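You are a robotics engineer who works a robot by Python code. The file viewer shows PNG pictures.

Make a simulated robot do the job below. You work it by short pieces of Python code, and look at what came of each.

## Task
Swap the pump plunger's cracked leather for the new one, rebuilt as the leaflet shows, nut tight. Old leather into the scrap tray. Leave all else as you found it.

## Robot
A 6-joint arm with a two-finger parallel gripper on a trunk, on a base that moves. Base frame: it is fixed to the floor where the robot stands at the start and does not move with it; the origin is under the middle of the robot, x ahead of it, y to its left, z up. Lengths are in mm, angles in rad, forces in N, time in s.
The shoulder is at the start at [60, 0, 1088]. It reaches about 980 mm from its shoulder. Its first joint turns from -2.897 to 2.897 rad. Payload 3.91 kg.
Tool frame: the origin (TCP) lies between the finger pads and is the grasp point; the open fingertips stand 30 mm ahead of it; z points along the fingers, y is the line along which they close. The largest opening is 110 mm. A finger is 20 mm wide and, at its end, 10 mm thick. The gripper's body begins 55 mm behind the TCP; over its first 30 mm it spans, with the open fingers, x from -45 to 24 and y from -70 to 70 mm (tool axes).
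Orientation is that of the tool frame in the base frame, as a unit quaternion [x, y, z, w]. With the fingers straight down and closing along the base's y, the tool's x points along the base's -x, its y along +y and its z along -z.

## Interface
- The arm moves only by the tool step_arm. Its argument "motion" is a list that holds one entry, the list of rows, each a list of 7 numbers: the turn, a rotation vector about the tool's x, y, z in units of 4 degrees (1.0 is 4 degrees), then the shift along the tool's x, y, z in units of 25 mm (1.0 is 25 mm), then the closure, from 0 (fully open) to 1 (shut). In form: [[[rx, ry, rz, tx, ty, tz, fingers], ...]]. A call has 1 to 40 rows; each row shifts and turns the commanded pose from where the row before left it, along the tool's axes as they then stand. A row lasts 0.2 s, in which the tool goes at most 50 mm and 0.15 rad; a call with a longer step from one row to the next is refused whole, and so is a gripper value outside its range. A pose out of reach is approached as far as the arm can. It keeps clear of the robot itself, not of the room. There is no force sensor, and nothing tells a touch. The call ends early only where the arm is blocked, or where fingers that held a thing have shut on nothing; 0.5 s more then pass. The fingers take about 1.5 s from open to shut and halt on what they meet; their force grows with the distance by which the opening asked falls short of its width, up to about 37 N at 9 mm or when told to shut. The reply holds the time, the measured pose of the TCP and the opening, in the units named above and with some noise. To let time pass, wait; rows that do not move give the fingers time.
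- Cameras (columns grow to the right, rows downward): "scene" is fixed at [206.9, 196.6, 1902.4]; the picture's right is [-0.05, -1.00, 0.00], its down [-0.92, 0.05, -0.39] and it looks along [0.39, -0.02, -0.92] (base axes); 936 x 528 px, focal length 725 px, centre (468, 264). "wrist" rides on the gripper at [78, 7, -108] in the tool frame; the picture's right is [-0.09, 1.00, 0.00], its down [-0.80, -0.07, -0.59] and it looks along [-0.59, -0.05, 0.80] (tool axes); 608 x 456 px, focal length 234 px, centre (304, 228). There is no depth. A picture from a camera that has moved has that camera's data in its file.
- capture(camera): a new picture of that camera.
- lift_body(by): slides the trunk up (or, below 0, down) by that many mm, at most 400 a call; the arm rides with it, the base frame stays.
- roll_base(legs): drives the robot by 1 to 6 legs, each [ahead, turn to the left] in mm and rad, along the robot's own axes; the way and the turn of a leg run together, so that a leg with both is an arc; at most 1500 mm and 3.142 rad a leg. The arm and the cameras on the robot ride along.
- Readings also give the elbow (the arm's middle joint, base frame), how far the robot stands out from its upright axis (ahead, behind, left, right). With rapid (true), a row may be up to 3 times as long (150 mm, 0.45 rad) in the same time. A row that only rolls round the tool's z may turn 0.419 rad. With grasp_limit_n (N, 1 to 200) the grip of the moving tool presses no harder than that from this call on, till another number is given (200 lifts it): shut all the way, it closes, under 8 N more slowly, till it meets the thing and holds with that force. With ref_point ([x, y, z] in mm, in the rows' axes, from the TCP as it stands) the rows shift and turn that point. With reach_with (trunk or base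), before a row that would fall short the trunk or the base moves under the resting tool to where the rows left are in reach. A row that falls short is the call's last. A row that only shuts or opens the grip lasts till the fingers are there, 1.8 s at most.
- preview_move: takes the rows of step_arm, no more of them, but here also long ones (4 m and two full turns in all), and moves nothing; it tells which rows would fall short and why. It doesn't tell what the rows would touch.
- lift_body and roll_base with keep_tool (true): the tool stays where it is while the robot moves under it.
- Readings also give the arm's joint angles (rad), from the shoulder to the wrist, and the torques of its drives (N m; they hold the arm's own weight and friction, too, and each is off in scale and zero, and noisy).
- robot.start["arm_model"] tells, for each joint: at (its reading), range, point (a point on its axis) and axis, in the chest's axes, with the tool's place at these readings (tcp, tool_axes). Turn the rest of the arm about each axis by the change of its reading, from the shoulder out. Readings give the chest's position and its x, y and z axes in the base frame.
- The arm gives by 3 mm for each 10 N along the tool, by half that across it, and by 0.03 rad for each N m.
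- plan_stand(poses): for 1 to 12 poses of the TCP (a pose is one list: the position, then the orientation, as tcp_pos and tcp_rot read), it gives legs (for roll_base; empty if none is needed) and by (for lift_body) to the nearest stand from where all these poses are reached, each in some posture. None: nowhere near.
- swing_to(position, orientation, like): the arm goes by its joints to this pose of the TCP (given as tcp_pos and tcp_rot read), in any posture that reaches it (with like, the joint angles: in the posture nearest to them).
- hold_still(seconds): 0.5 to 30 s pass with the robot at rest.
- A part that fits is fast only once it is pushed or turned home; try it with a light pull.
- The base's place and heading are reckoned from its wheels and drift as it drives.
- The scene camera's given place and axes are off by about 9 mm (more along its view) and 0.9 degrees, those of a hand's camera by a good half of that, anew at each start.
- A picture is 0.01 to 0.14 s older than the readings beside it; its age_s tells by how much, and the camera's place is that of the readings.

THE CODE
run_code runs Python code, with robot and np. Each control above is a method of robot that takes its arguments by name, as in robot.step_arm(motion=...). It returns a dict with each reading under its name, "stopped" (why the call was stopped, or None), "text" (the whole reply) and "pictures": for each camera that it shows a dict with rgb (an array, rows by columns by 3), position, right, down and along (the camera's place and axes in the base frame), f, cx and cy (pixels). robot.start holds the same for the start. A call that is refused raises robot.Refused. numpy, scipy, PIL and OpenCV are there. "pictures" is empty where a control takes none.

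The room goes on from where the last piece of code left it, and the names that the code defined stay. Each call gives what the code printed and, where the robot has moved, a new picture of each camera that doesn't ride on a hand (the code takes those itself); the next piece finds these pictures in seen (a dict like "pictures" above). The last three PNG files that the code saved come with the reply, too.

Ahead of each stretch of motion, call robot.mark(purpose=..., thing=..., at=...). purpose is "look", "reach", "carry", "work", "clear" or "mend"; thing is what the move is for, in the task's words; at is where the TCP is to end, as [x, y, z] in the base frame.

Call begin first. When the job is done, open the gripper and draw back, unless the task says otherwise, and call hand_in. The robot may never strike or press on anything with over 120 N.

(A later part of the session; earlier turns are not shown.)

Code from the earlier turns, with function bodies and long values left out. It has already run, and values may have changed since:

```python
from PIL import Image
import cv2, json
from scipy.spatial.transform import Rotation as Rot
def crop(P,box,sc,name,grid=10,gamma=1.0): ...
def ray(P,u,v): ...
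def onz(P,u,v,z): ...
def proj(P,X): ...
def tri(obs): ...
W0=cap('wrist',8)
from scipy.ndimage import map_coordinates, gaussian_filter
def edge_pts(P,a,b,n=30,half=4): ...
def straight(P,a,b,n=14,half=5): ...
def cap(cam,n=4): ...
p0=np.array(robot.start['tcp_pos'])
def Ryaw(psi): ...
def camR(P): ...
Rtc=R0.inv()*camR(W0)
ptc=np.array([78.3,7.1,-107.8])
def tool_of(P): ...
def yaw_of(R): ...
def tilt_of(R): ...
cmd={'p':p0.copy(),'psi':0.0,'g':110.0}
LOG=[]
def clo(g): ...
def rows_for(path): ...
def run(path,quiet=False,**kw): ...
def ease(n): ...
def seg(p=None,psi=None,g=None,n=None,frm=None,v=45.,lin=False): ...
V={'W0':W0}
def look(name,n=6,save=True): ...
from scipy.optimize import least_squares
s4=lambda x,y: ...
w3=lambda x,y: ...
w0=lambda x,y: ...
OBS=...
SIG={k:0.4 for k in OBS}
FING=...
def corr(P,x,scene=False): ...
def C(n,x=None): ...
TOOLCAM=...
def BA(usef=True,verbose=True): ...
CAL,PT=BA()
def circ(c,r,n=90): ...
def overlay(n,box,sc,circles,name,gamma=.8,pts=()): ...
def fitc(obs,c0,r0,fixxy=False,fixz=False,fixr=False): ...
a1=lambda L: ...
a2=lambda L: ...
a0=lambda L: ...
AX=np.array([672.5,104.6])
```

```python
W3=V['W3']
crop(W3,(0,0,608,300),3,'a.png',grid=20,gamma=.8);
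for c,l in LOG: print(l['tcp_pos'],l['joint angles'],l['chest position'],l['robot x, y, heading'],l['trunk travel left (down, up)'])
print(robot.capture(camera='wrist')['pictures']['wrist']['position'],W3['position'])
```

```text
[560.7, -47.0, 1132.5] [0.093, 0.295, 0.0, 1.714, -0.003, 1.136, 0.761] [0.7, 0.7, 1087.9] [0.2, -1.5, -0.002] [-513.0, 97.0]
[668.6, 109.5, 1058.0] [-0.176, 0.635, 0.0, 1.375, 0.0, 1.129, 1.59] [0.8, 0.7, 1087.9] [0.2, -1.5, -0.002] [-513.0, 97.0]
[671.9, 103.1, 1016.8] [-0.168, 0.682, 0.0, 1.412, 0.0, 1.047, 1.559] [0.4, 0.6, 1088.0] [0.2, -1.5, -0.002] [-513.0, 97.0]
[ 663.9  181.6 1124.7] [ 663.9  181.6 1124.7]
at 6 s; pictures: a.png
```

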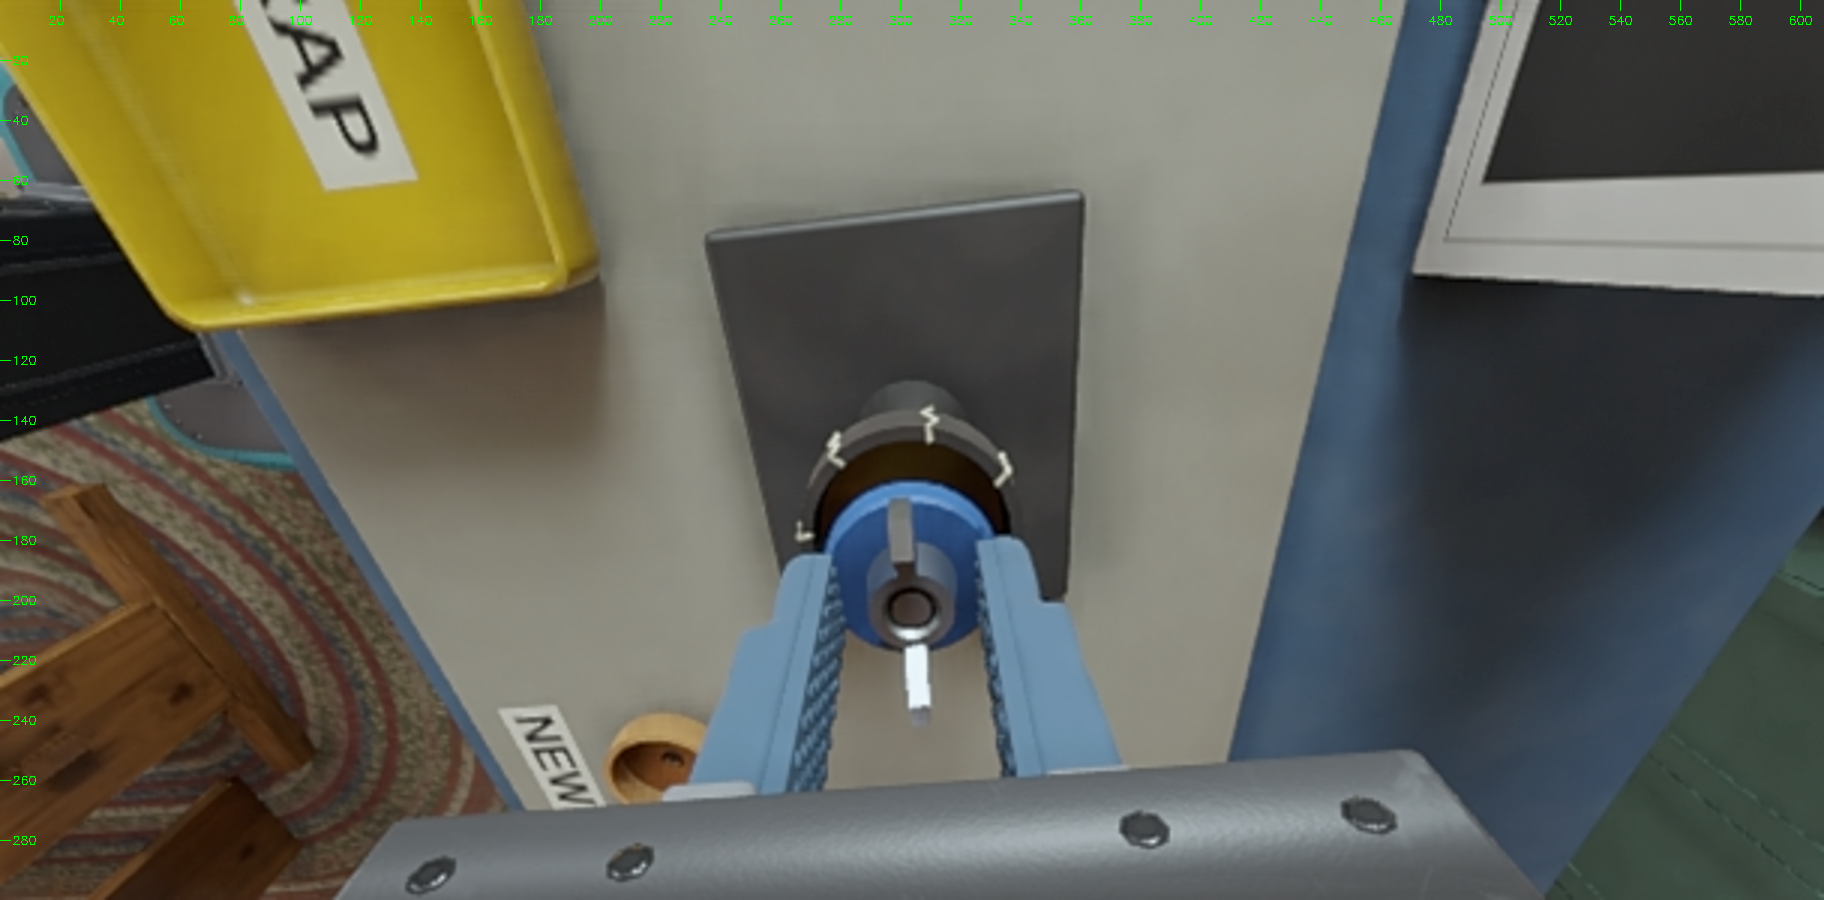

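```python
AM=robot.start['arm_model']
def FK(l):
    q=l['joint angles'];p=np.array(AM['tcp']);R=Rot.from_matrix(np.array(AM['tool_axes']).T)
    for i in range(6,-1,-1):
        ax=np.array(AM['axis'][i])
        if not ax.any(): continue
        Ri=Rot.from_rotvec(ax/np.linalg.norm(ax)*(q[i]-AM['at'][i]));o=np.array(AM['point'][i]);p=o+Ri.apply(p-o);R=Ri*R
    Rc=Rot.from_matrix(np.array(l['chest axes']).T)
    return np.array(l['chest position'])+Rc.apply(p),Rc*R
for c,l in [({'p':p0},robot.start)]+LOG:
    p,R=FK(l);print((p-c['p']).round(2),round(yaw_of(R),2),tilt_of(R).round(2))
for n,i in (('W1',0),('W2',1),('W3',2)): V[n]['rd']=LOG[i][1]
W0['rd']={k:v for k,v in robot.start.items() if k!='pictures'};W0['cmd']={'p':p0,'psi':0,'g':110}
for k,uv in {'nFL':w3(556,704),'nNL':w3(497,709),'sFR':w3(418,180),'sNR':w3(326,191),'blk':w3(1482,183),'lfR':w3(1411,273),'bNL':w3(705,236),'bFL':w3(1085,194),'bFR':w3(1066,599),
 'stud':(303.8,202.4),'wL':(301.2,187.2),'wR':(306.6,235.8),'hole':w3(673,759)}.items(): OBS[k]['W3']=uv
FING+= [((10,-15,30),(277.2,184.8)),((10,15,30),(325.4,180.3))]
POSE={}
def mount(x): return ptc+Rtc.apply(x[:3]),Rtc*Rot.from_rotvec(np.radians(x[3:6]))
def camfrom(p,R,x,P):
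    pm,Rm=mount(x);Q=dict(P);Q['position']=p+R.apply(pm);Q['right'],Q['down'],Q['along']=(R*Rm).as_matrix().T;return Q
def prior_pose(n):
    P=V[n];p1,R1=tool_of(P);p2=np.array(P['rd']['tcp_pos']);R2=Rot.from_quat(P['rd']['tcp_rot'])
    return (p1+p2)/2,Rot.concatenate([R1,R2]).mean()
def C(n,x=None):
    x=CAL if x is None else x
    if n[0]=='S': return corr(V[n],x,True)
    return camfrom(*(POSE[n] if n in POSE else prior_pose(n)),x,V[n])
def BA(usef=True,verbose=True):
    keys=list(OBS);X0=[tri([(C(n),*uv) for n,uv in OBS[k].items()])[0] for k in keys]
    names=sorted({n for k in keys for n in OBS[k]});wn=[n for n in names if n[0]=='W'];pri={n:prior_pose(n) for n in wn};m=14+6*len(wn)
    def poses(x): return {n:(pri[n][0]+x[14+6*i:17+6*i],Rot.from_rotvec(np.radians(x[17+6*i:20+6*i]))*pri[n][1]) for i,n in enumerate(wn)}
    def res(x):
        ps=poses(x)
        cs={n:(camfrom(*ps[n],x,V[n]) if n in ps else corr(V[n],x,True)) for n in names};out=[x[:3]/3.,x[3:6]/.35,x[6:9]/7,x[9:12]/.6,x[12:14]/.6,(x[14:m].reshape(-1,6)/[.5,.5,.5,.09,.09,.09]).ravel()]
        X=x[m:].reshape(-1,3)
        for k,Xk in zip(keys,X):
            for n,uv in OBS[k].items(): out.append((proj(cs[n],Xk)-uv)/SIG.get(k,.3))
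        zs=np.array([X[keys.index(k),2] for k in ['nFL','nFR','nNR','nNL','mNR']]);out.append((zs-zs.mean())/.2)
        zs=np.array([X[keys.index(k),2] for k in ['bFL','bFR','bNR','bNL']]);out.append((zs-zs.mean())/.3)
        out.append((np.mean([X[keys.index(k)] for k in ['bFL','bFR','bNR','bNL']],0)-X[keys.index('stud')])[:2]/.4)
        if usef:
            T=corr(TOOLCAM,x)
            for p,uv in FING: out.append((proj(T,np.array(p)+[np.sign(p[0])*x[12],0,x[13]])-uv)/.4)
        return np.concatenate(out)
    sol=least_squares(res,np.r_[CAL,np.zeros(m-14),np.ravel(X0)],loss='soft_l1',f_scale=2)
    cov=np.linalg.inv(sol.jac.T@sol.jac);sd=np.sqrt(np.diag(cov));x=sol.x
    print('cal',x[:14].round(2),'\nsd',sd[:14].round(2),'rms',np.sqrt(np.mean(sol.fun**2)))
    X=dict(zip(keys,x[m:].reshape(-1,3)));ps=poses(x)
    for i,k in enumerate(keys):
        if verbose or k=='stud': print(k,X[k].round(1),sd[m+3*i:m+3+3*i].round(1),{n:(proj(camfrom(*ps[n],x,V[n]) if n in ps else corr(V[n],x,True),X[k])-uv).round(1).tolist() for n,uv in OBS[k].items()})
    for n in wn: print(n,'pose-cmd',(ps[n][0]-V[n]['cmd']['p']).round(2),'pose-FK',(ps[n][0]-FK(V[n]['rd'])[0]).round(2),round(yaw_of(ps[n][1]),2),tilt_of(ps[n][1]).round(2),'stud in tool',ps[n][1].inv().apply(X['stud']-ps[n][0]).round(2))
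    return x[:14],X,ps
for k in SIG: SIG[k]=.3 if SIG[k]<.5 else .55
CAL,PT,ps=BA();POSE.update(ps)
```

```text
[-0.02 -0.63 -0.24] 0.01 [-0.03  0.02]
[-0.19 -0.16 -0.53] -48.85 [-0.22 -0.14]
[ 0.28 -0.88  1.4 ] -81.01 [0.13 0.02]
[ 0.03 -0.15  1.86] -79.69 [0.04 0.  ]
cal [ 1.42  2.72  2.79 -0.   -0.37  0.22 -0.79 -1.46  2.19 -0.09  0.41  0.12
 -0.47 -0.03] 
sd [0.28 0.5  0.58 0.13 0.09 0.08 3.44 3.43 2.08 0.18 0.19 0.12 0.11 0.59] rms 0.6929460648990466
nFL [518.6 -34.6 870.2] [0.5 0.6 1. ] {'S0': [-0.1, 0.1], 'W0': [-0.2, -0.1], 'W1': [-0.0, -0.1], 'W2': [0.2, -0.1], 'W3': [-0.1, 0.1]}
nFR [ 531.2 -103.9  870.2] [0.6 0.6 1. ] {'S0': [-0.2, -0.1], 'W0': [-0.2, -0.0], 'W1': [-0.1, -0.0]}
nNR [ 503.4 -109.   870.1] [0.6 0.6 1. ] {'S0': [0.2, -0.1], 'W0': [0.1, 0.0], 'W1': [0.2, -0.0], 'W2': [-0.3, 0.1]}
nNL [490.9 -39.7 870.2] [0.6 0.6 1. ] {'S0': [0.4, -0.1], 'W0': [-0.1, -0.2], 'W1': [0.3, -0.3], 'W2': [-0.1, 0.0], 'W3': [0.1, 0.0]}
mNR [ 493.4 -144.7  870.2] [0.8 0.8 1. ] {'S0': [0.0, 0.3], 'W0': [0.7, 0.4], 'W1': [-0.2, 0.5]}
sFR [523.4 163.  874.8] [0.6 0.6 1.1] {'S0': [-0.2, -0.2], 'W2': [-0.0, 0.2], 'W0': [-0.1, -0.2], 'W3': [-0.0, -0.1]}
sNR [496.1 158.1 875.3] [0.7 0.6 1.1] {'S0': [0.1, 0.0], 'W2': [0.2, -0.0], 'W3': [-0.1, -0.0]}
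blk [830.3 187.9 875. ] [1.2 0.7 1.8] {'S0': [0.1, -0.1], 'W1': [-0.3, -1.3], 'W2': [0.2, 0.1], 'W3': [0.1, 0.1]}
lfR [827.9 163.9 864.7] [1.3 0.7 2.1] {'S0': [-0.1, -0.0], 'W1': [-0.1, -0.1], 'W2': [-0.4, -0.1], 'W3': [0.4, 0.2]}
bNL [607.7 156.9 886.3] [0.6 0.6 1.2] {'S0': [-0.0, -0.4], 'W0': [0.8, 0.2], 'W2': [-0.0, -0.1], 'W3': [-0.1, 0.3]}
bNR [629.8  32.1 886.5] [0.6 0.7 1.2] {'S0': [-0.2, 0.5], 'W0': [-0.1, 0.4], 'W1': [0.2, 1.2], 'W2': [-0.5, -0.7]}
bFL [714.  175.9 886.4] [0.6 0.6 1.2] {'S0': [-0.2, 0.4], 'W1': [0.2, 0.4], 'W2': [0.1, -0.1], 'W3': [-0.2, 0.0]}
bFR [735.9  50.3 886.5] [0.7 0.7 1.2] {'S0': [0.1, 0.1], 'W1': [-0.2, 0.7], 'W3': [0.0, -1.1]}
stud [671.9 104.  996.4] [0.4 0.5 0.9] {'S0': [-0.1, 0.1], 'W0': [0.1, 0.2], 'W1': [-0.1, -0.0], 'W2': [0.0, -0.0], 'W3': [0.0, 0.1]}
hole [569.8 -61.2 873.8] [0.5 0.7 1.2] {'S0': [0.0, 0.1], 'W1': [0.1, 0.0], 'W3': [-0.0, 0.0]}
wL [ 669.1  120.1 1007.8] [0.4 0.5 0.9] {'W1': [-0.0, -0.1], 'W2': [0.2, 0.2], 'W3': [-0.1, -0.1]}
wR [ 675.2   86.7 1008.1] [0.4 0.5 0.9] {'W1': [0.1, 0.2], 'W2': [-0.2, 0.0], 'W3': [0.0, -0.1]}
W0 pose-cmd [-0.3  -0.12  0.11] pose-FK [-0.28  0.51  0.36] 0.05 [0.   0.01] stud in tool [-277.03  386.23  214.97]
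W1 pose-cmd [-0.68 -0.28 -1.17] pose-FK [-0.49 -0.12 -0.65] -48.77 [-0.31 -0.08] stud in tool [ 39.62 183.57 134.07]
W2 pose-cmd [-0.7  -1.19  0.53] pose-FK [-0.99 -0.31 -0.88] -80.95 [ 0.06 -0.08] stud in tool [-5.1   1.78 62.1 ]
W3 pose-cmd [-1.21 -0.86  1.26] pose-FK [-1.24 -0.71 -0.61] -79.74 [ 0.01 -0.02] stud in tool [ 0.12  0.67 20.82]
at 6 s; pictures: none, as the robot has not moved
```

```python
def look(name,n=6,save=False):
    P=cap('wrist',n);P['cmd']=dict(cmd);P['rd']=LOG[-1][1];V[name]=P;p,R=prior_pose(name)
    print(name,'tool',p.round(2),'yaw %.2f'%yaw_of(R),'tilt',tilt_of(R).round(2),'err',(p-cmd['p']).round(2),'FKerr',(FK(P['rd'])[0]-cmd['p']).round(2))
    if save: crop(P,(104,20,504,280),4,name+'.png',grid=20)
    return P
AXC=np.array([673.0,104.8])
robot.mark(purpose='work',thing='wing nut',at=[673,104.8,1016])
r=run([([*AXC,1015.3],-79.5,0)]*4)
look('W4')
r=run(seg([*AXC,1015.6],-34.5,n=6))
look('W5')
a=crop(V['W4'],(225,50,385,250),5,'a.png');b=crop(V['W5'],(205,50,405,250),5,'a.png');Image.fromarray(np.hstack([a,b])).save('a.png')
```

```text
t 7.5 stop None cmd [ 673.   104.8 1015.3] -79.5 | tcp [671.9, 103.6, 1016.3] yaw -79.7 tilt [0.07 0.09] grip 18.6 q7 1.559 tq [-0.1, -17.13, 0.39, -6.04, -0.13, 0.48, -0.04]
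W4 tool [ 672.31  104.37 1016.18] yaw -79.71 tilt [0.02 0.06] err [-0.69 -0.43  0.88] FKerr [ 0.19 -0.17  1.89]
t 9.0 stop None cmd [ 673.   104.8 1015.6] -34.5 | tcp [672.3, 104.0, 1016.4] yaw -34.8 tilt [0.36 0.01] grip 18.6 q7 0.775 tq [0.6, -18.13, 0.34, -5.6, -0.58, 1.4, -0.07]
W5 tool [ 672.51  104.74 1017.25] yaw -34.70 tilt [ 0.37 -0.06] err [-0.49 -0.06  1.65] FKerr [0.41 0.11 1.39]
at 9 s; pictures: scene, a.png
```

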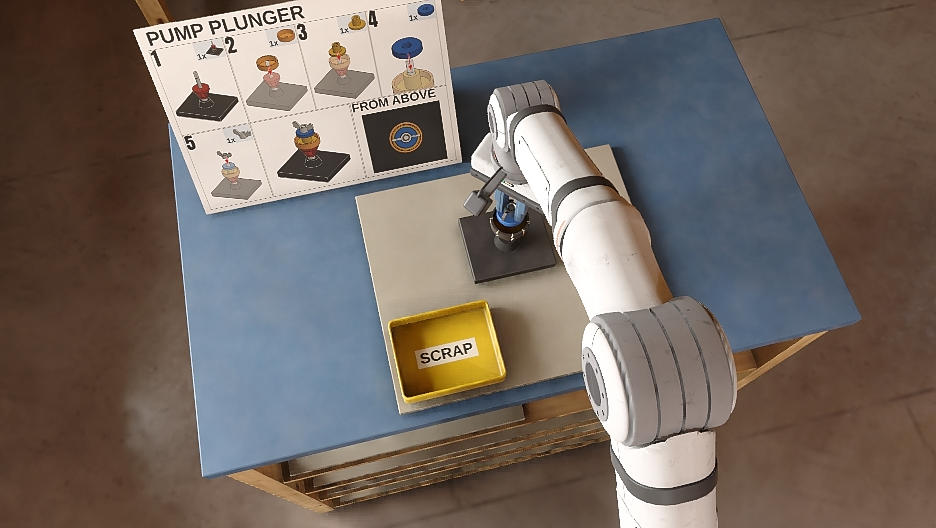

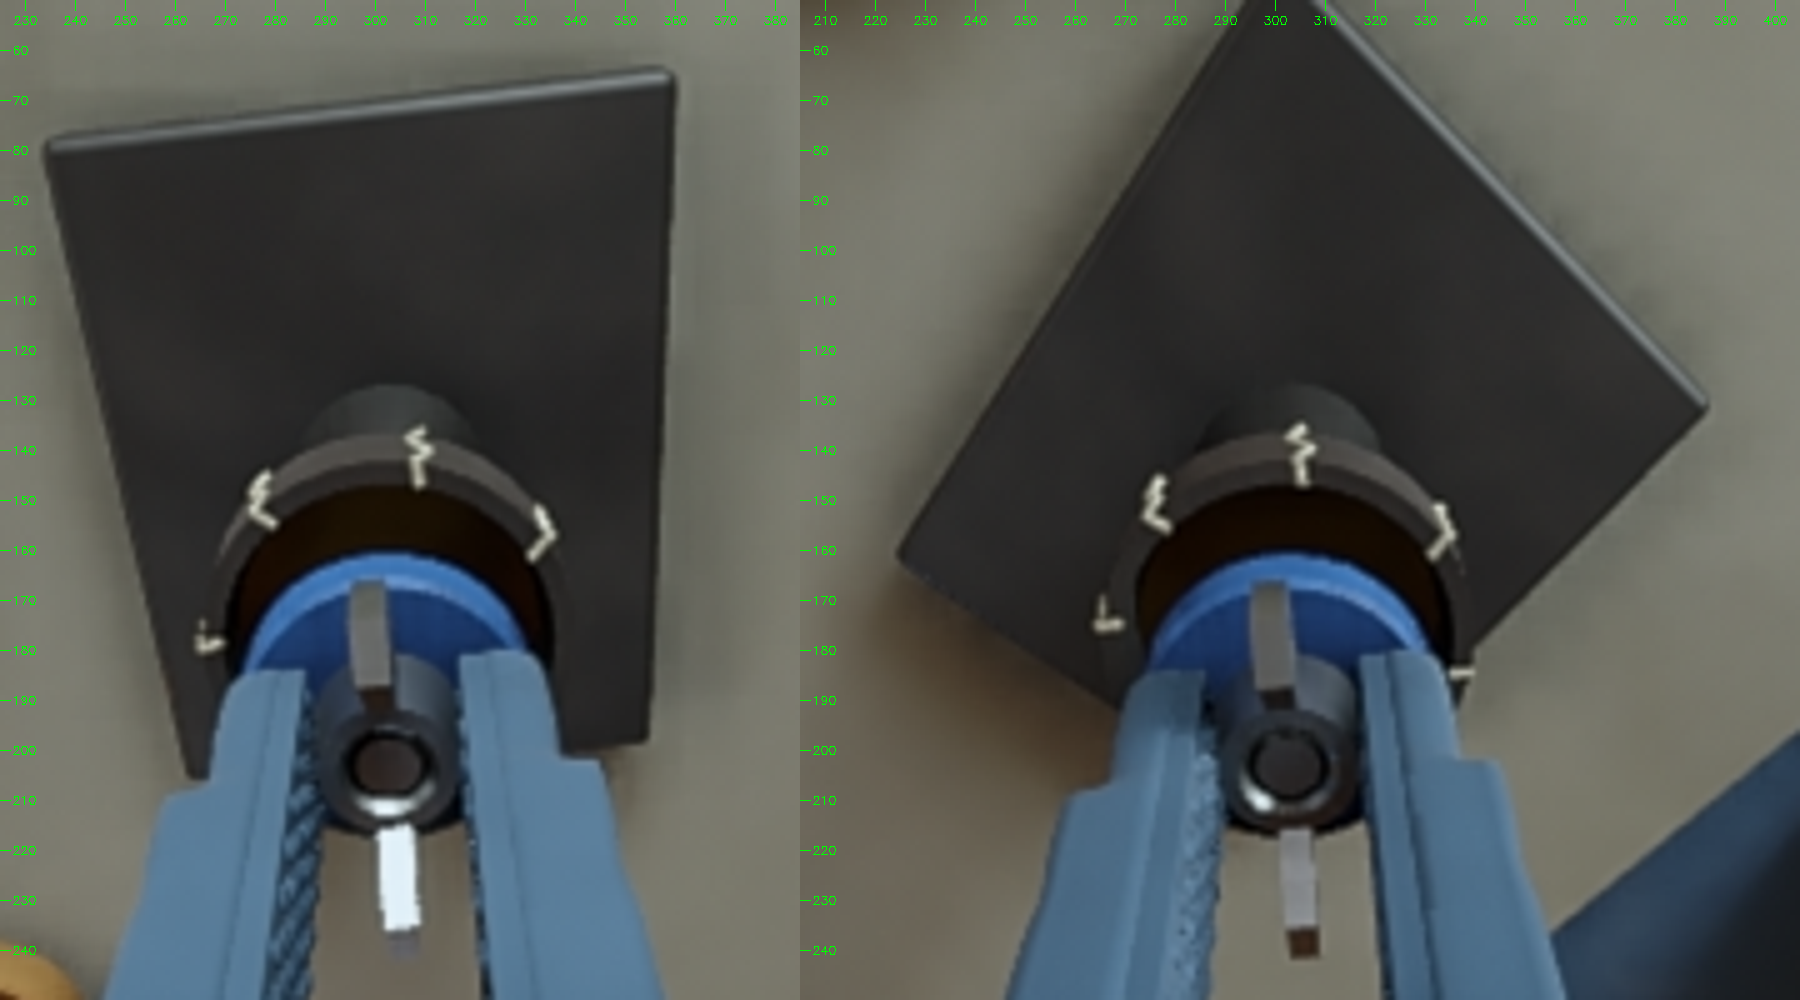

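```python
def trap(total,vmax,ramp=2):
    n=int(np.ceil(abs(total)/vmax))+ramp
    w=np.ones(n)
    for i in range(ramp): w[i]=min(w[i],(i+1)/(ramp+1)); w[-1-i]=min(w[-1-i],(i+1)/(ramp+1))
    return np.cumsum(w)/w.sum()
def screw(psi1,z1,Aend,delta,g=0):
    psi0=cmd['psi'];A0=cmd['p']+Ryaw(psi0).apply([delta,0,0]);A1=np.array([*Aend,z1]);out=[]
    for s in trap(psi1-psi0,8.3):
        ps=psi0+s*(psi1-psi0);A=A0+np.array([min(1,4*s),min(1,4*s),s])*(A1-A0)
        out.append((A-Ryaw(ps).apply([delta,0,0]),ps,g))
    return out
AXC=np.array([673.15,105.7])
path=screw(178,1017.3,AXC,0.8)
print(len(path),robot.preview_move(motion=[rows_for(path)])['text'])
r=run(path)
look('W6')
crop(V['W6'],(0,0,608,300),3,'a.png',grid=20,gamma=.8);
a=crop(V['W4'],(260,130,345,250),9,'b.png',gamma=.8);b=crop(V['W6'],(260,130,345,250),9,'b.png',gamma=.8);Image.fromarray(np.hstack([a,b])).save('b.png')
```

```text
28 every row is in reach
t 14.9 stop None cmd [ 672.4  105.7 1017.3] 178.0 | tcp [670.9, 104.5, 1018.5] yaw 178.1 tilt [-0.11  0.  ] grip 18.6 q7 -2.939 tq [-0.2, -20.21, 0.26, -8.66, 0.08, -0.29, -0.12]
W6 tool [ 670.73  105.58 1019.  ] yaw 178.10 tilt [-0.06  0.01] err [-1.62 -0.15  1.7 ] FKerr [-0.21 -0.65  1.01]
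at 15 s; pictures: scene, a.png, b.png
```

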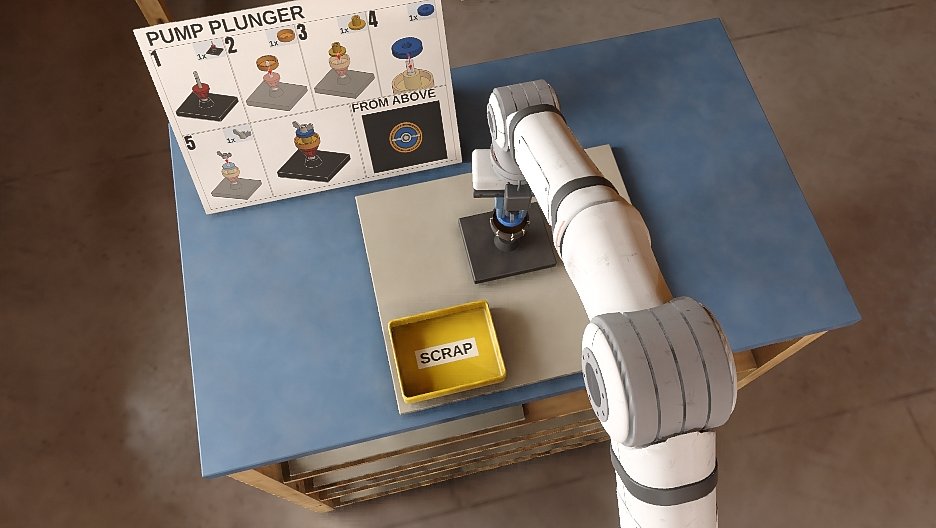

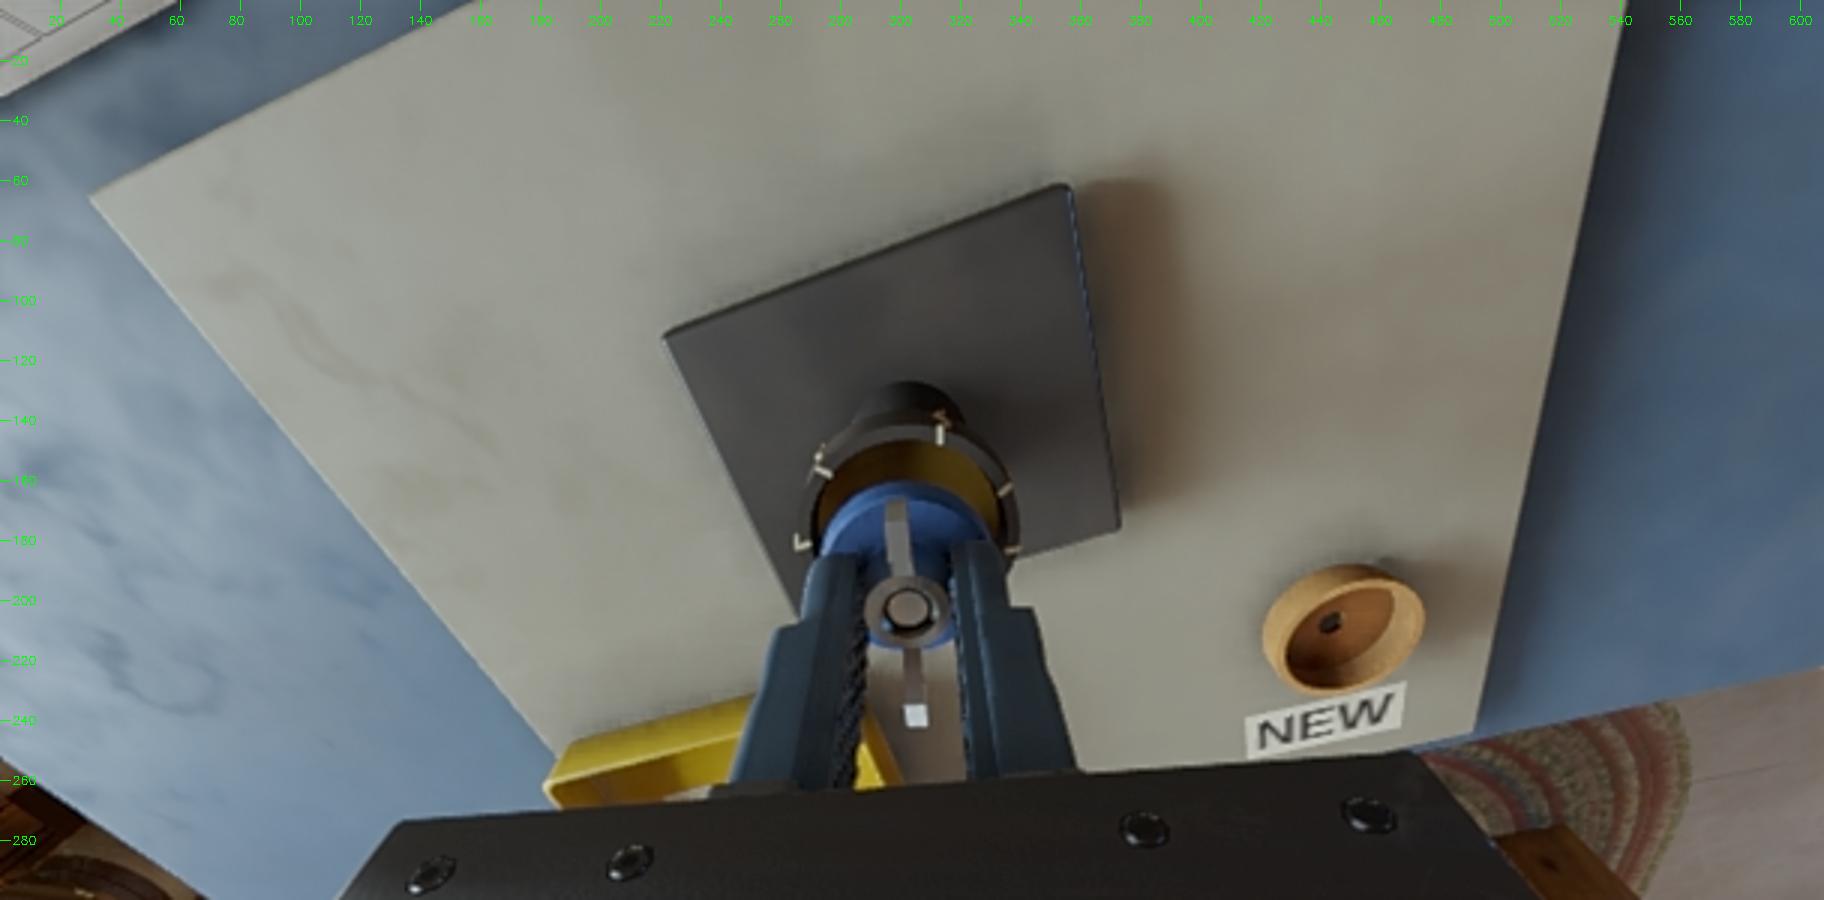

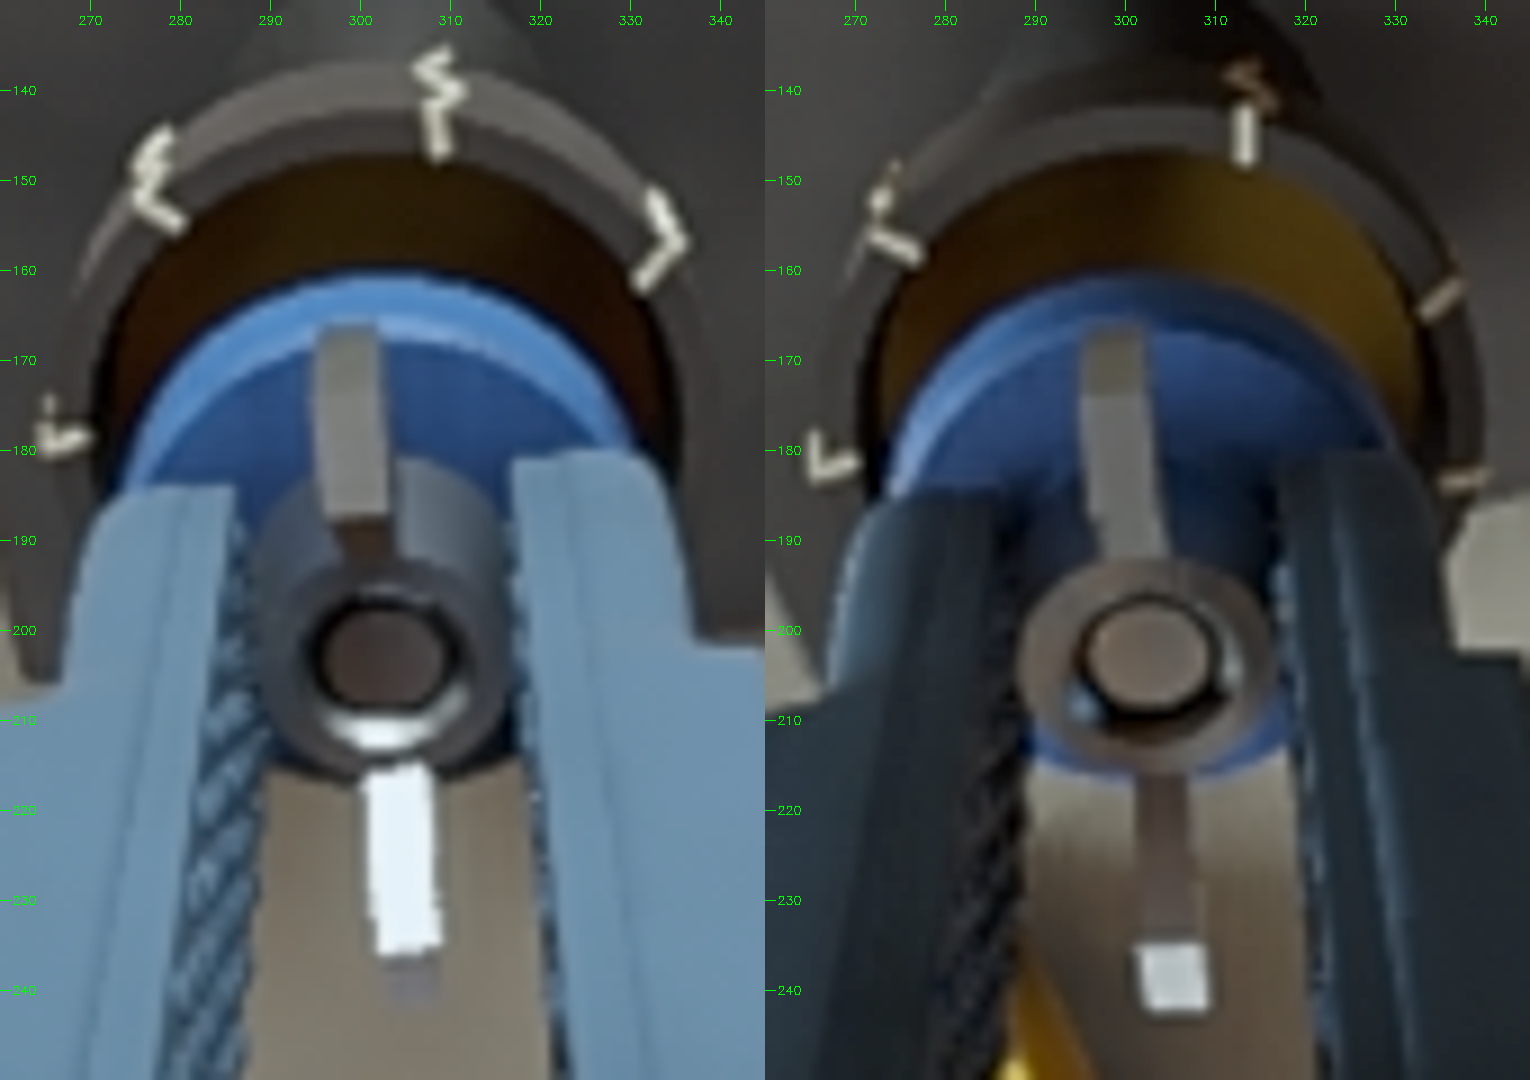

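```python
def patches(n,keys,name,h=8,sc=14):
    P=C(n);tiles=[]
    for k in keys:
        u,v=proj(P,PT[k]);u0,v0=int(round(u))-h,int(round(v))-h
        a=crop(P,(u0,v0,u0+2*h,v0+2*h),sc,'/tmp/t.jpg',grid=0,gamma=.8)
        cv2.drawMarker(a,(int((u-u0)*sc),int((v-v0)*sc)),(255,0,0),0,8)
        cv2.putText(a,'%s %.1f %.1f'%(k,u,v),(2,14),0,.45,(0,255,0),1);tiles.append(a)
    while len(tiles)%6: tiles.append(0*tiles[0])
    a=np.vstack([np.hstack(tiles[i:i+6]) for i in range(0,len(tiles),6)]);Image.fromarray(a).save(name);return a
for k,uv in {'nFL':w3(1245,718),'nNL':w3(1247,759),'nFR':w3(1407,681),'nNR':w3(1401,725),'mNR':w3(1475,732),'bNR':w3(1122,527),'bFL':w3(662,339),'bFR':w3(1074,190),'hole':w3(1330,622)}.items(): OBS[k]['W6']=uv
OBS['mFL']={'S0':s4(60,426),'W0':w0(1214,941),'W6':w3(89,198)};SIG['mFL']=.55
OBS['stud']['W6']=(260+(1146-765)/9,130+651/9)
CAL,PT,ps=BA();POSE.update(ps)
patches('W6',['nFL','nNL','nFR','nNR','mNR','bNR','bFL','bFR','hole','mFL','stud'],'a.png');
```

```text
cal [ 1.2   2.69  2.5  -0.01 -0.29  0.22 -1.89 -1.88  3.13 -0.11  0.45  0.07
 -0.42 -0.03] 
sd [0.22 0.46 0.58 0.1  0.07 0.08 3.31 3.4  1.96 0.17 0.18 0.11 0.11 0.59] rms 0.746533589878922
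nFL [518.6 -33.9 870.7] [0.4 0.5 0.9] {'S0': [-0.1, 0.1], 'W0': [-0.2, -0.1], 'W1': [-0.0, -0.0], 'W2': [0.2, -0.1], 'W3': [-0.1, 0.2], 'W6': [-0.1, -0.2]}
nFR [ 531.3 -103.2  870.6] [0.5 0.5 0.9] {'S0': [-0.1, -0.0], 'W0': [-0.2, -0.1], 'W1': [-0.1, -0.0], 'W6': [-0.1, -0.2]}
nNR [ 503.6 -108.3  870.4] [0.5 0.6 0.9] {'S0': [0.2, -0.1], 'W0': [0.1, 0.1], 'W1': [0.3, -0.0], 'W2': [-0.2, 0.1], 'W6': [0.0, 0.2]}
nNL [491.  -39.1 870.6] [0.5 0.5 0.9] {'S0': [0.3, -0.1], 'W0': [-0.1, -0.2], 'W1': [0.3, -0.3], 'W2': [-0.1, -0.0], 'W3': [0.2, 0.0], 'W6': [0.0, 0.1]}
mNR [ 494.  -144.3  870.5] [0.7 0.7 0.9] {'S0': [0.2, 0.1], 'W0': [0.5, 0.6], 'W1': [-0.1, 0.8], 'W6': [-0.3, 0.6]}
sFR [523.4 163.5 875.6] [0.5 0.5 1. ] {'S0': [-0.2, -0.2], 'W2': [-0.1, 0.1], 'W0': [-0.2, -0.1], 'W3': [-0.1, -0.1]}
sNR [496.  158.5 876. ] [0.6 0.5 1. ] {'S0': [0.1, 0.0], 'W2': [0.2, -0.1], 'W3': [-0.1, -0.0]}
blk [828.8 188.5 877. ] [1.1 0.6 1.7] {'S0': [0.1, -0.1], 'W1': [-0.3, -1.3], 'W2': [0.1, 0.1], 'W3': [0.2, 0.1]}
lfR [826.6 164.6 866.6] [1.2 0.6 1.9] {'S0': [-0.2, -0.0], 'W1': [-0.1, -0.1], 'W2': [-0.4, -0.1], 'W3': [0.4, 0.2]}
bNL [607.5 157.5 887.6] [0.5 0.5 1.1] {'S0': [-0.1, -0.6], 'W0': [0.9, 0.3], 'W2': [-0.1, -0.1], 'W3': [-0.2, 0.3]}
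bNR [630.   32.6 887.6] [0.5 0.6 1. ] {'S0': [-0.1, 0.1], 'W0': [-0.1, 0.6], 'W1': [0.3, 1.7], 'W2': [-0.2, -0.4], 'W6': [-0.3, 0.9]}
bFL [713.1 176.6 887.8] [0.5 0.5 1.1] {'S0': [-0.3, 0.4], 'W1': [0.1, 0.3], 'W2': [-0.1, -0.2], 'W3': [-0.4, -0.1], 'W6': [0.1, -0.5]}
bFR [734.8  50.9 887.9] [0.5 0.6 1.1] {'S0': [0.2, 0.3], 'W1': [-0.6, 0.7], 'W3': [-0.5, -0.7], 'W6': [-0.7, -0.5]}
stud [671.5 104.8 997.3] [0.3 0.4 0.8] {'S0': [-0.1, 0.1], 'W0': [0.2, 0.2], 'W1': [-0.0, -0.1], 'W2': [-0.0, -0.0], 'W3': [-0.0, 0.1], 'W6': [0.3, -0.1]}
hole [569.8 -60.3 873.9] [0.5 0.6 1. ] {'S0': [-0.1, 0.2], 'W1': [0.1, -0.1], 'W3': [0.1, -0.1], 'W6': [0.3, 0.1]}
wL [ 668.7  120.8 1008.6] [0.4 0.4 0.8] {'W1': [-0.0, -0.1], 'W2': [0.2, 0.2], 'W3': [-0.1, -0.1]}
wR [ 674.7   87.6 1008.8] [0.4 0.4 0.8] {'W1': [0.1, 0.2], 'W2': [-0.2, 0.0], 'W3': [0.0, -0.1]}
mFL [769.6 339.7 871.1] [0.9 1.3 1.6] {'S0': [0.1, -0.0], 'W0': [0.2, -0.2], 'W6': [0.0, -0.1]}
W0 pose-cmd [-0.19 -0.06  0.16] pose-FK [-0.17  0.58  0.4 ] 0.07 [0.05 0.01] stud in tool [-276.44  386.86  214.35]
W1 pose-cmd [-0.7   0.16 -1.02] pose-FK [-0.51  0.32 -0.49] -48.72 [-0.32 -0.06] stud in tool [ 40.01 183.5  133.36]
W2 pose-cmd [-1.1  -0.92  0.43] pose-FK [-1.38 -0.04 -0.97] -80.94 [ 0.04 -0.06] stud in tool [-4.57  1.82 61.11]
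W3 pose-cmd [-1.6  -0.61  1.24] pose-FK [-1.62 -0.45 -0.62] -79.73 [-0.    0.03] stud in tool [ 0.68  0.69 19.92]
W6 pose-cmd [-0.81 -1.07  1.69] pose-FK [-0.6  -0.42  0.68] 178.02 [-0.07 -0.02] stud in tool [-0.06 -0.14 21.66]
at 15 s; pictures: a.png
```

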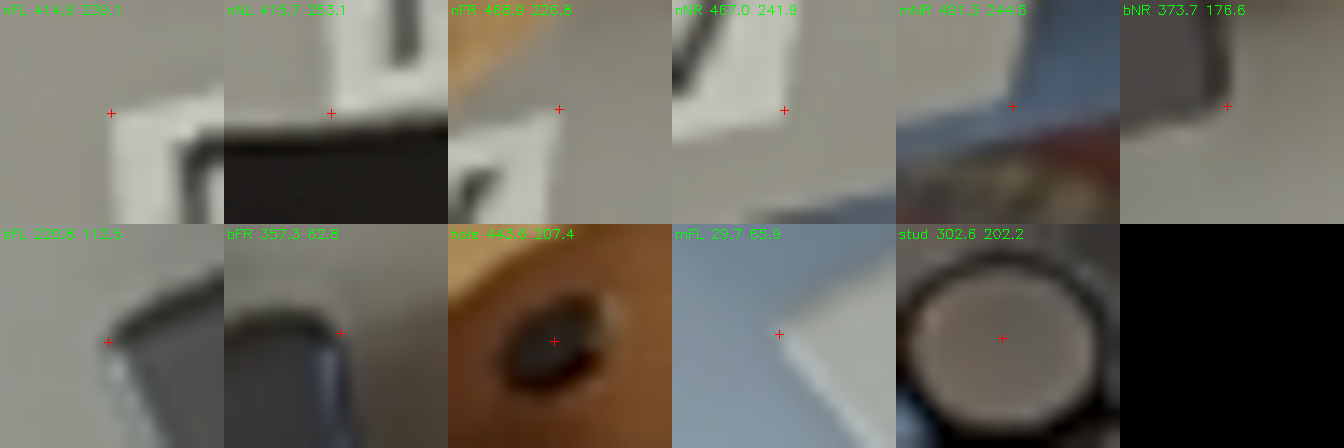

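```python
AXC=np.array([672.65,105.65])
def regrip(dpsi,z=None,gopen=60,gshut=0):
    p=cmd['p'].copy();psi=cmd['psi'];q=np.array([*AXC,p[2] if z is None else z])
    path=[(p,psi,gopen)]
    n=int(np.ceil((abs(dpsi)-48)/23.5));st=[8,16]+[(abs(dpsi)-48)/n]*n+[16,8]
    for s in np.cumsum(st): path.append((q,psi+np.sign(dpsi)*s,gopen))
    path.append((q,psi+dpsi,gshut))
    return path
robot.mark(purpose='work',thing='wing nut',at=[672.6,105.6,1020])
r=run(regrip(-180))
look('W7')
r=run(screw(178,1020.0,AXC,0))
look('W8')
def pair(ns,box=(260,130,345,250),sc=7,name='b.png',gamma=.8):
    Image.fromarray(np.hstack([crop(V[n],box,sc,'/tmp/t.jpg',gamma=gamma) for n in ns])).save(name)
pair(['W6','W7','W8'])
```

```text
t 19.0 stop None cmd [ 672.6  105.6 1017.3] -2.0 | tcp [671.8, 105.5, 1017.8] yaw -2.3 tilt [0. 0.] grip 18.6 q7 0.208 tq [1.4, -21.62, 0.3, -9.51, -0.49, 0.41, -0.11]
W7 tool [ 671.93  105.66 1017.57] yaw -2.25 tilt [ 0.05 -0.02] err [-0.72  0.01  0.27] FKerr [-0.02 -0.24  0.64]
t 24.2 stop None cmd [ 672.6  105.6 1020. ] 178.0 | tcp [673.8, 104.4, 1018.1] yaw 178.1 tilt [0.   0.11] grip 18.6 q7 -2.941 tq [1.78, -23.17, 0.29, -12.07, -0.8, 0.13, -0.12]
W8 tool [ 671.64  105.47 1018.36] yaw 178.08 tilt [0.   0.12] err [-1.01 -0.18 -1.64] FKerr [ 0.09 -0.46 -2.24]
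at 24 s; pictures: scene, b.png
```

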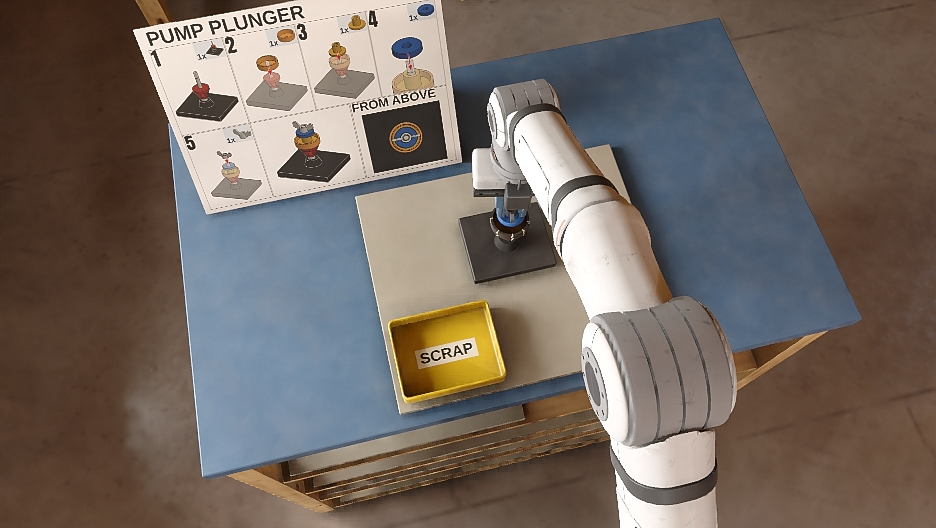

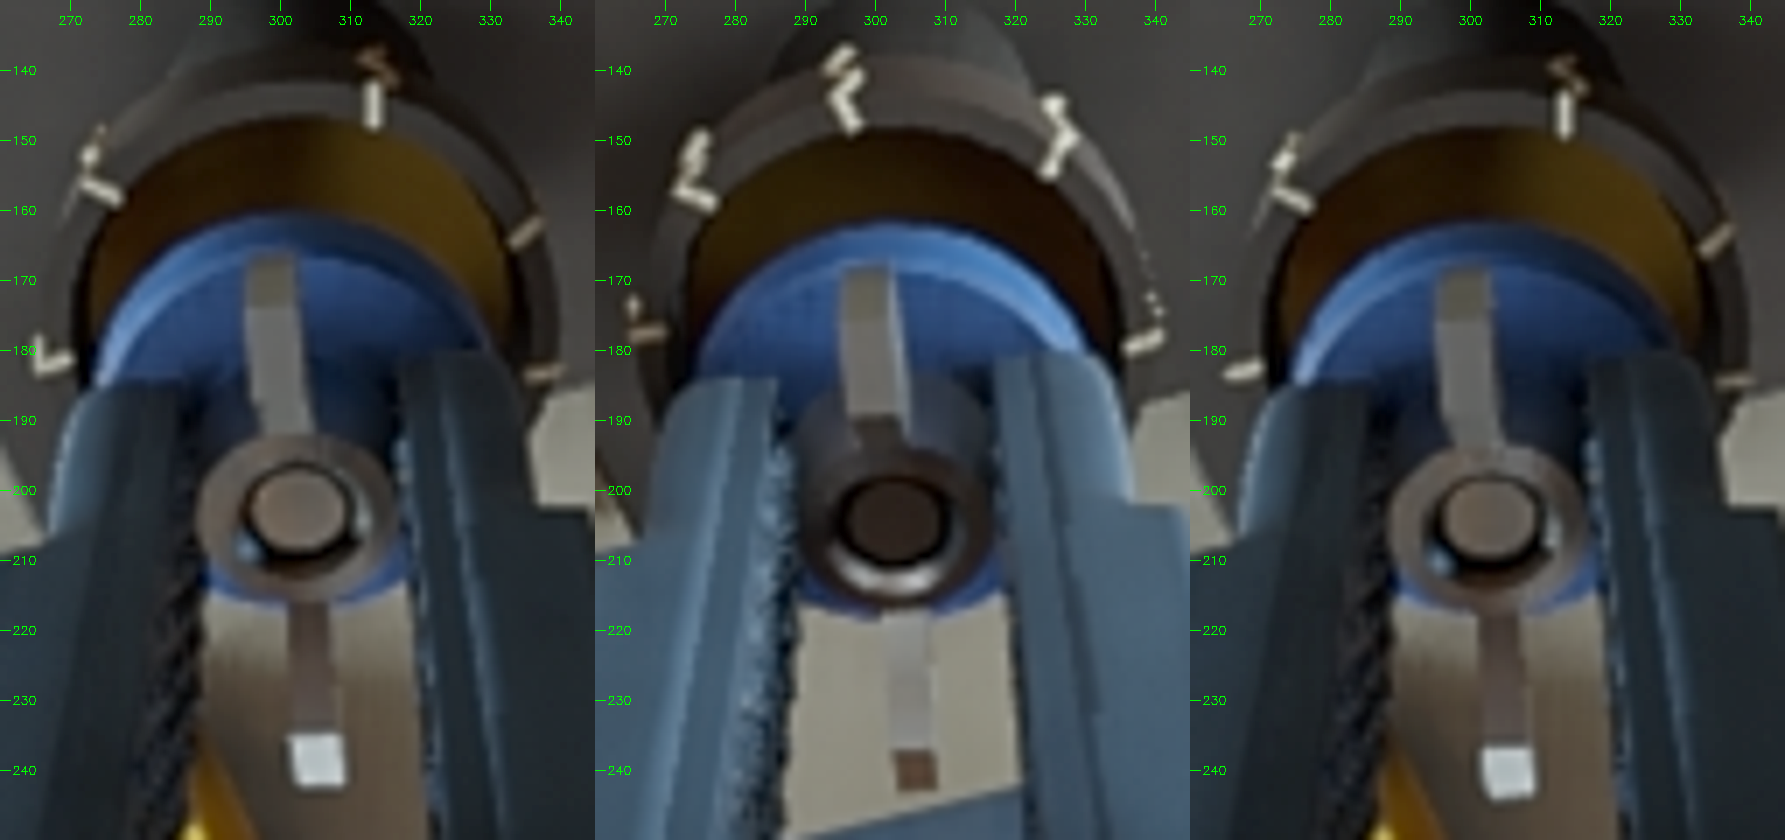

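```python
def shift(A,B,mask):
    a=gaussian_filter(A['rgb'].astype(float),(.5,.5,0));b=gaussian_filter(B['rgb'].astype(float),(.5,.5,0))
    v,u=np.nonzero(mask);u0,v0=u.min()-12,v.min()-12;u0=max(u0,0);v0=max(v0,0);bb=b[v0:v.max()+12,u0:u.max()+12]
    def res(x): return np.concatenate([x[2]*map_coordinates(bb[...,k],[v-v0+x[1],u-u0+x[0]],order=3,mode='nearest')-a[v,u,k] for k in range(3)])
    best=min((least_squares(res,[0,d,1],loss='soft_l1',f_scale=10) for d in (-2,0,2)),key=lambda s:s.cost)
    return best.x[:2].round(2)
vv,uu=np.mgrid[:456,:608]+.5
def ring(u,v,r0,r1): d=np.hypot(uu-u,(vv-v)/.87);return (d>=r0)&(d<r1)
def boxm(a,b,c,d): return (uu>a)&(uu<c)&(vv>b)&(vv<d)
def nutrise(n,ref='W6'):
    A,B=V[ref],V[n]
    o={'stud':shift(A,B,ring(302.3,202.3,0,7)&(vv>201)),'hub':shift(A,B,ring(302.5,203.7,11,16)),'wing':shift(A,B,boxm(298,230,313,246)),'cone':shift(A,B,boxm(285,120,320,134)),'plate':shift(A,B,boxm(345,55,365,75)),'new':shift(A,B,boxm(415,180,480,245))}
    print(o,'rise since ref %.2f'%((o['hub'][1]-o['stud'][1])/0.83))
nutrise('W8')
T=corr(TOOLCAM,CAL);print(proj(T,[[0,0,20],[0,0,21],[1,0,20],[0,1,20]]))
```

```text
{'stud': array([0.09, 0.92]), 'hub': array([0.32, 1.46]), 'wing': array([0.09, 1.7 ]), 'cone': array([0.17, 1.09]), 'plate': array([0.1 , 1.53]), 'new': array([-0.33,  0.85])} rise since ref 0.65
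[[302.79991283 203.43625885]
 [302.80818575 202.62955731]
 [302.64414658 202.05867827]
 [304.38328849 203.30684883]]
at 24 s; pictures: none, as the robot has not moved
```

```python
AXC=np.array([672.7,105.95]);ZN=1017.9;NS=2
def stroke_off():
    global ZN,NS
    robot.mark(purpose='work',thing='wing nut',at=[672.7,105.9,round(ZN+2.5,1)])
    r=run(regrip(-180,z=ZN))
    r=run(screw(178,ZN+2.5,AXC,0));ZN+=.65;NS+=1
    n='WU%d'%NS;look(n);nutrise(n);return r
stroke_off();pair(['W6','W8','WU3'])
```

```text
t 28.7 stop None cmd [ 672.7  106.  1017.9] -2.0 | tcp [674.1, 104.5, 1018.0] yaw -2.2 tilt [-0.46  0.01] grip 18.6 q7 0.206 tq [-0.21, -21.57, 0.29, -9.94, -0.04, 0.08, -0.07]
t 33.9 stop None cmd [ 672.7  106.  1020.4] 178.0 | tcp [672.7, 104.9, 1019.0] yaw 177.9 tilt [-0.23  0.12] grip 18.6 q7 -2.937 tq [-1.65, -22.27, 0.36, -11.85, 0.41, -0.39, -0.12]
WU3 tool [ 671.26  105.27 1019.23] yaw 177.94 tilt [-0.24  0.12] err [-1.44 -0.68 -1.17] FKerr [-0.01 -1.01 -1.19]
{'stud': array([-0.03, -0.11]), 'hub': array([0.23, 1.04]), 'wing': array([0.06, 1.33]), 'cone': array([0.08, 0.13]), 'plate': array([-0.09,  0.27]), 'new': array([-0.12, -0.52])} rise since ref 1.39
at 34 s; pictures: scene, b.png
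```

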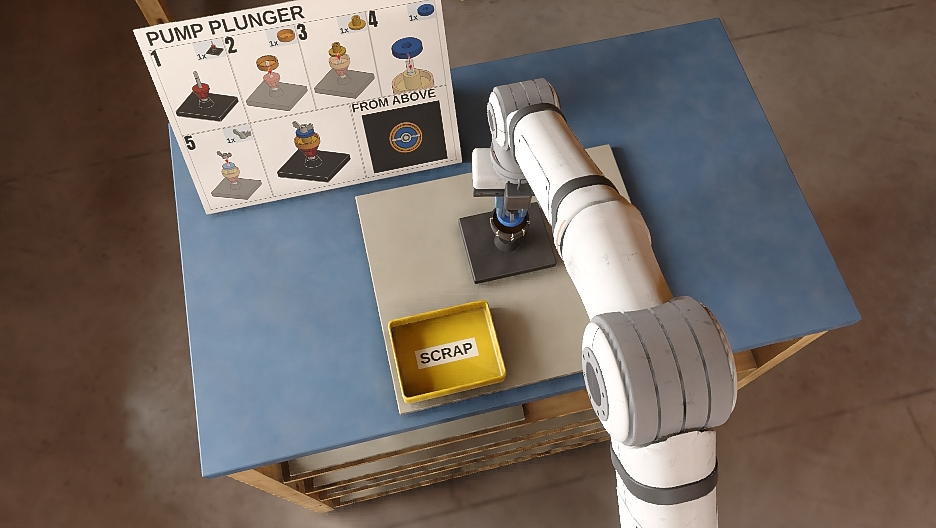

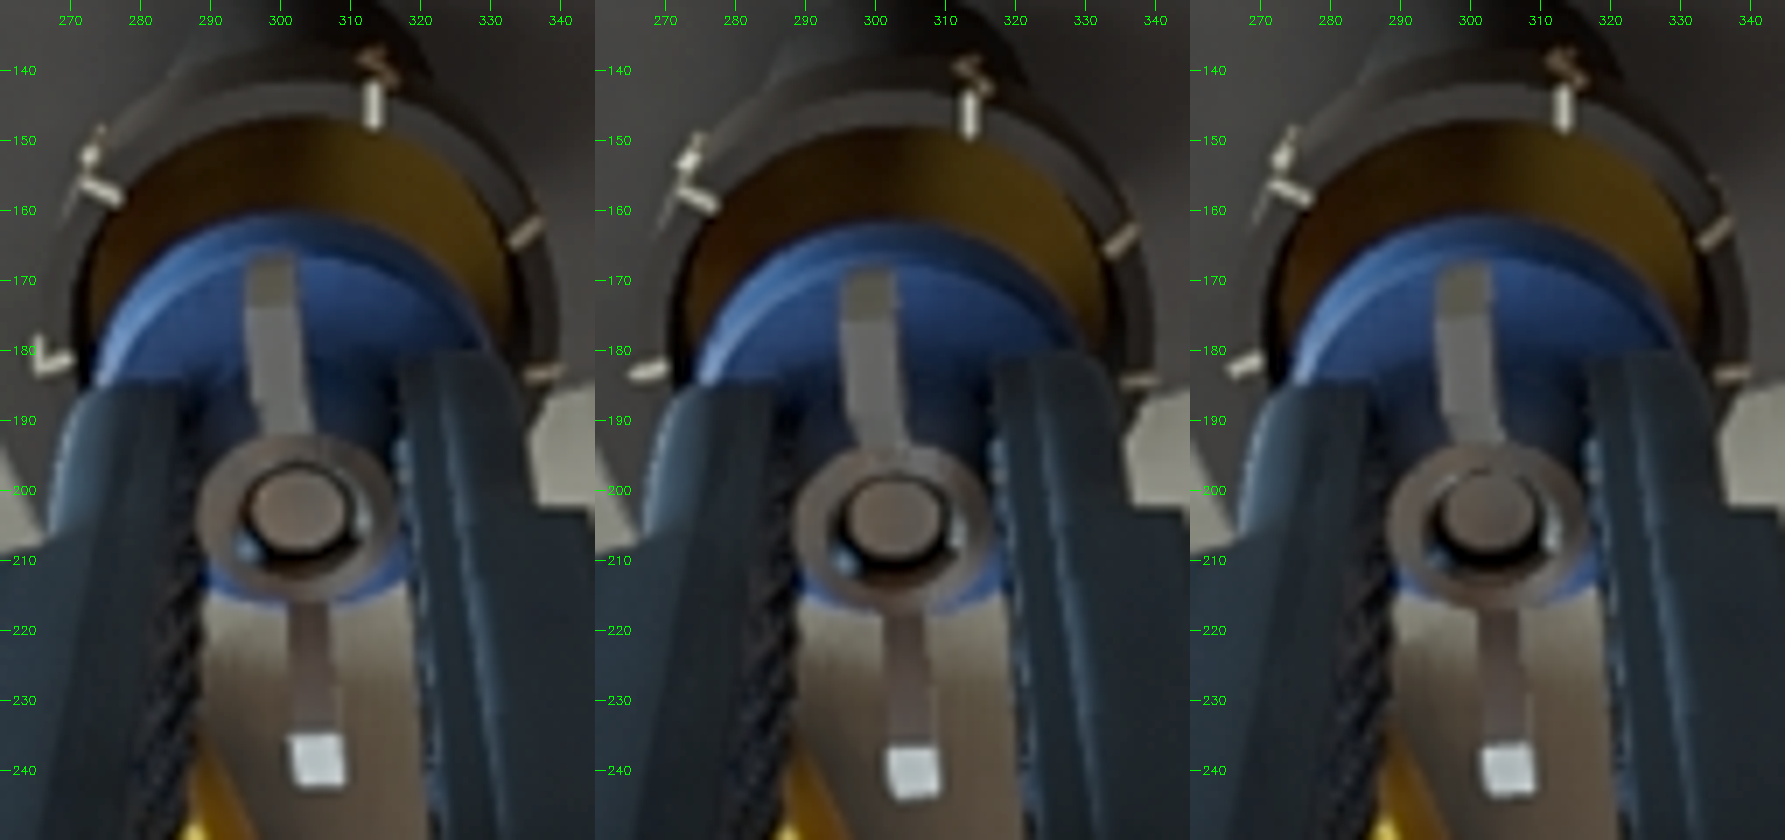

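```python
AXC=np.array([672.65,105.8]);ZN+=.15
stroke_off();pair(['W6','WU3','WU4'])
```

```text
t 38.4 stop None cmd [ 672.6  105.8 1018.7] -2.0 | tcp [672.8, 104.4, 1016.8] yaw -2.3 tilt [-0.23 -0.11] grip 18.6 q7 0.209 tq [0.8, -21.34, 0.3, -9.86, -0.45, 0.16, -0.08]
t 43.6 stop None cmd [ 672.6  105.8 1021.2] 178.0 | tcp [672.4, 105.6, 1017.1] yaw 177.9 tilt [-0.   -0.11] grip 18.6 q7 -2.936 tq [-0.09, -23.76, 0.24, -13.04, -0.13, -0.39, -0.11]
WU4 tool [ 672.39  105.72 1017.63] yaw 177.94 tilt [ 0.02 -0.05] err [-0.26 -0.08 -3.57] FKerr [ 0.31 -0.93 -2.56]
{'stud': array([-0.1 ,  0.97]), 'hub': array([0.31, 3.15]), 'wing': array([0.35, 3.47]), 'cone': array([-0.11,  1.39]), 'plate': array([-0.28,  1.8 ]), 'new': array([-0.12,  0.52])} rise since ref 2.63
at 44 s; pictures: scene, b.png
```

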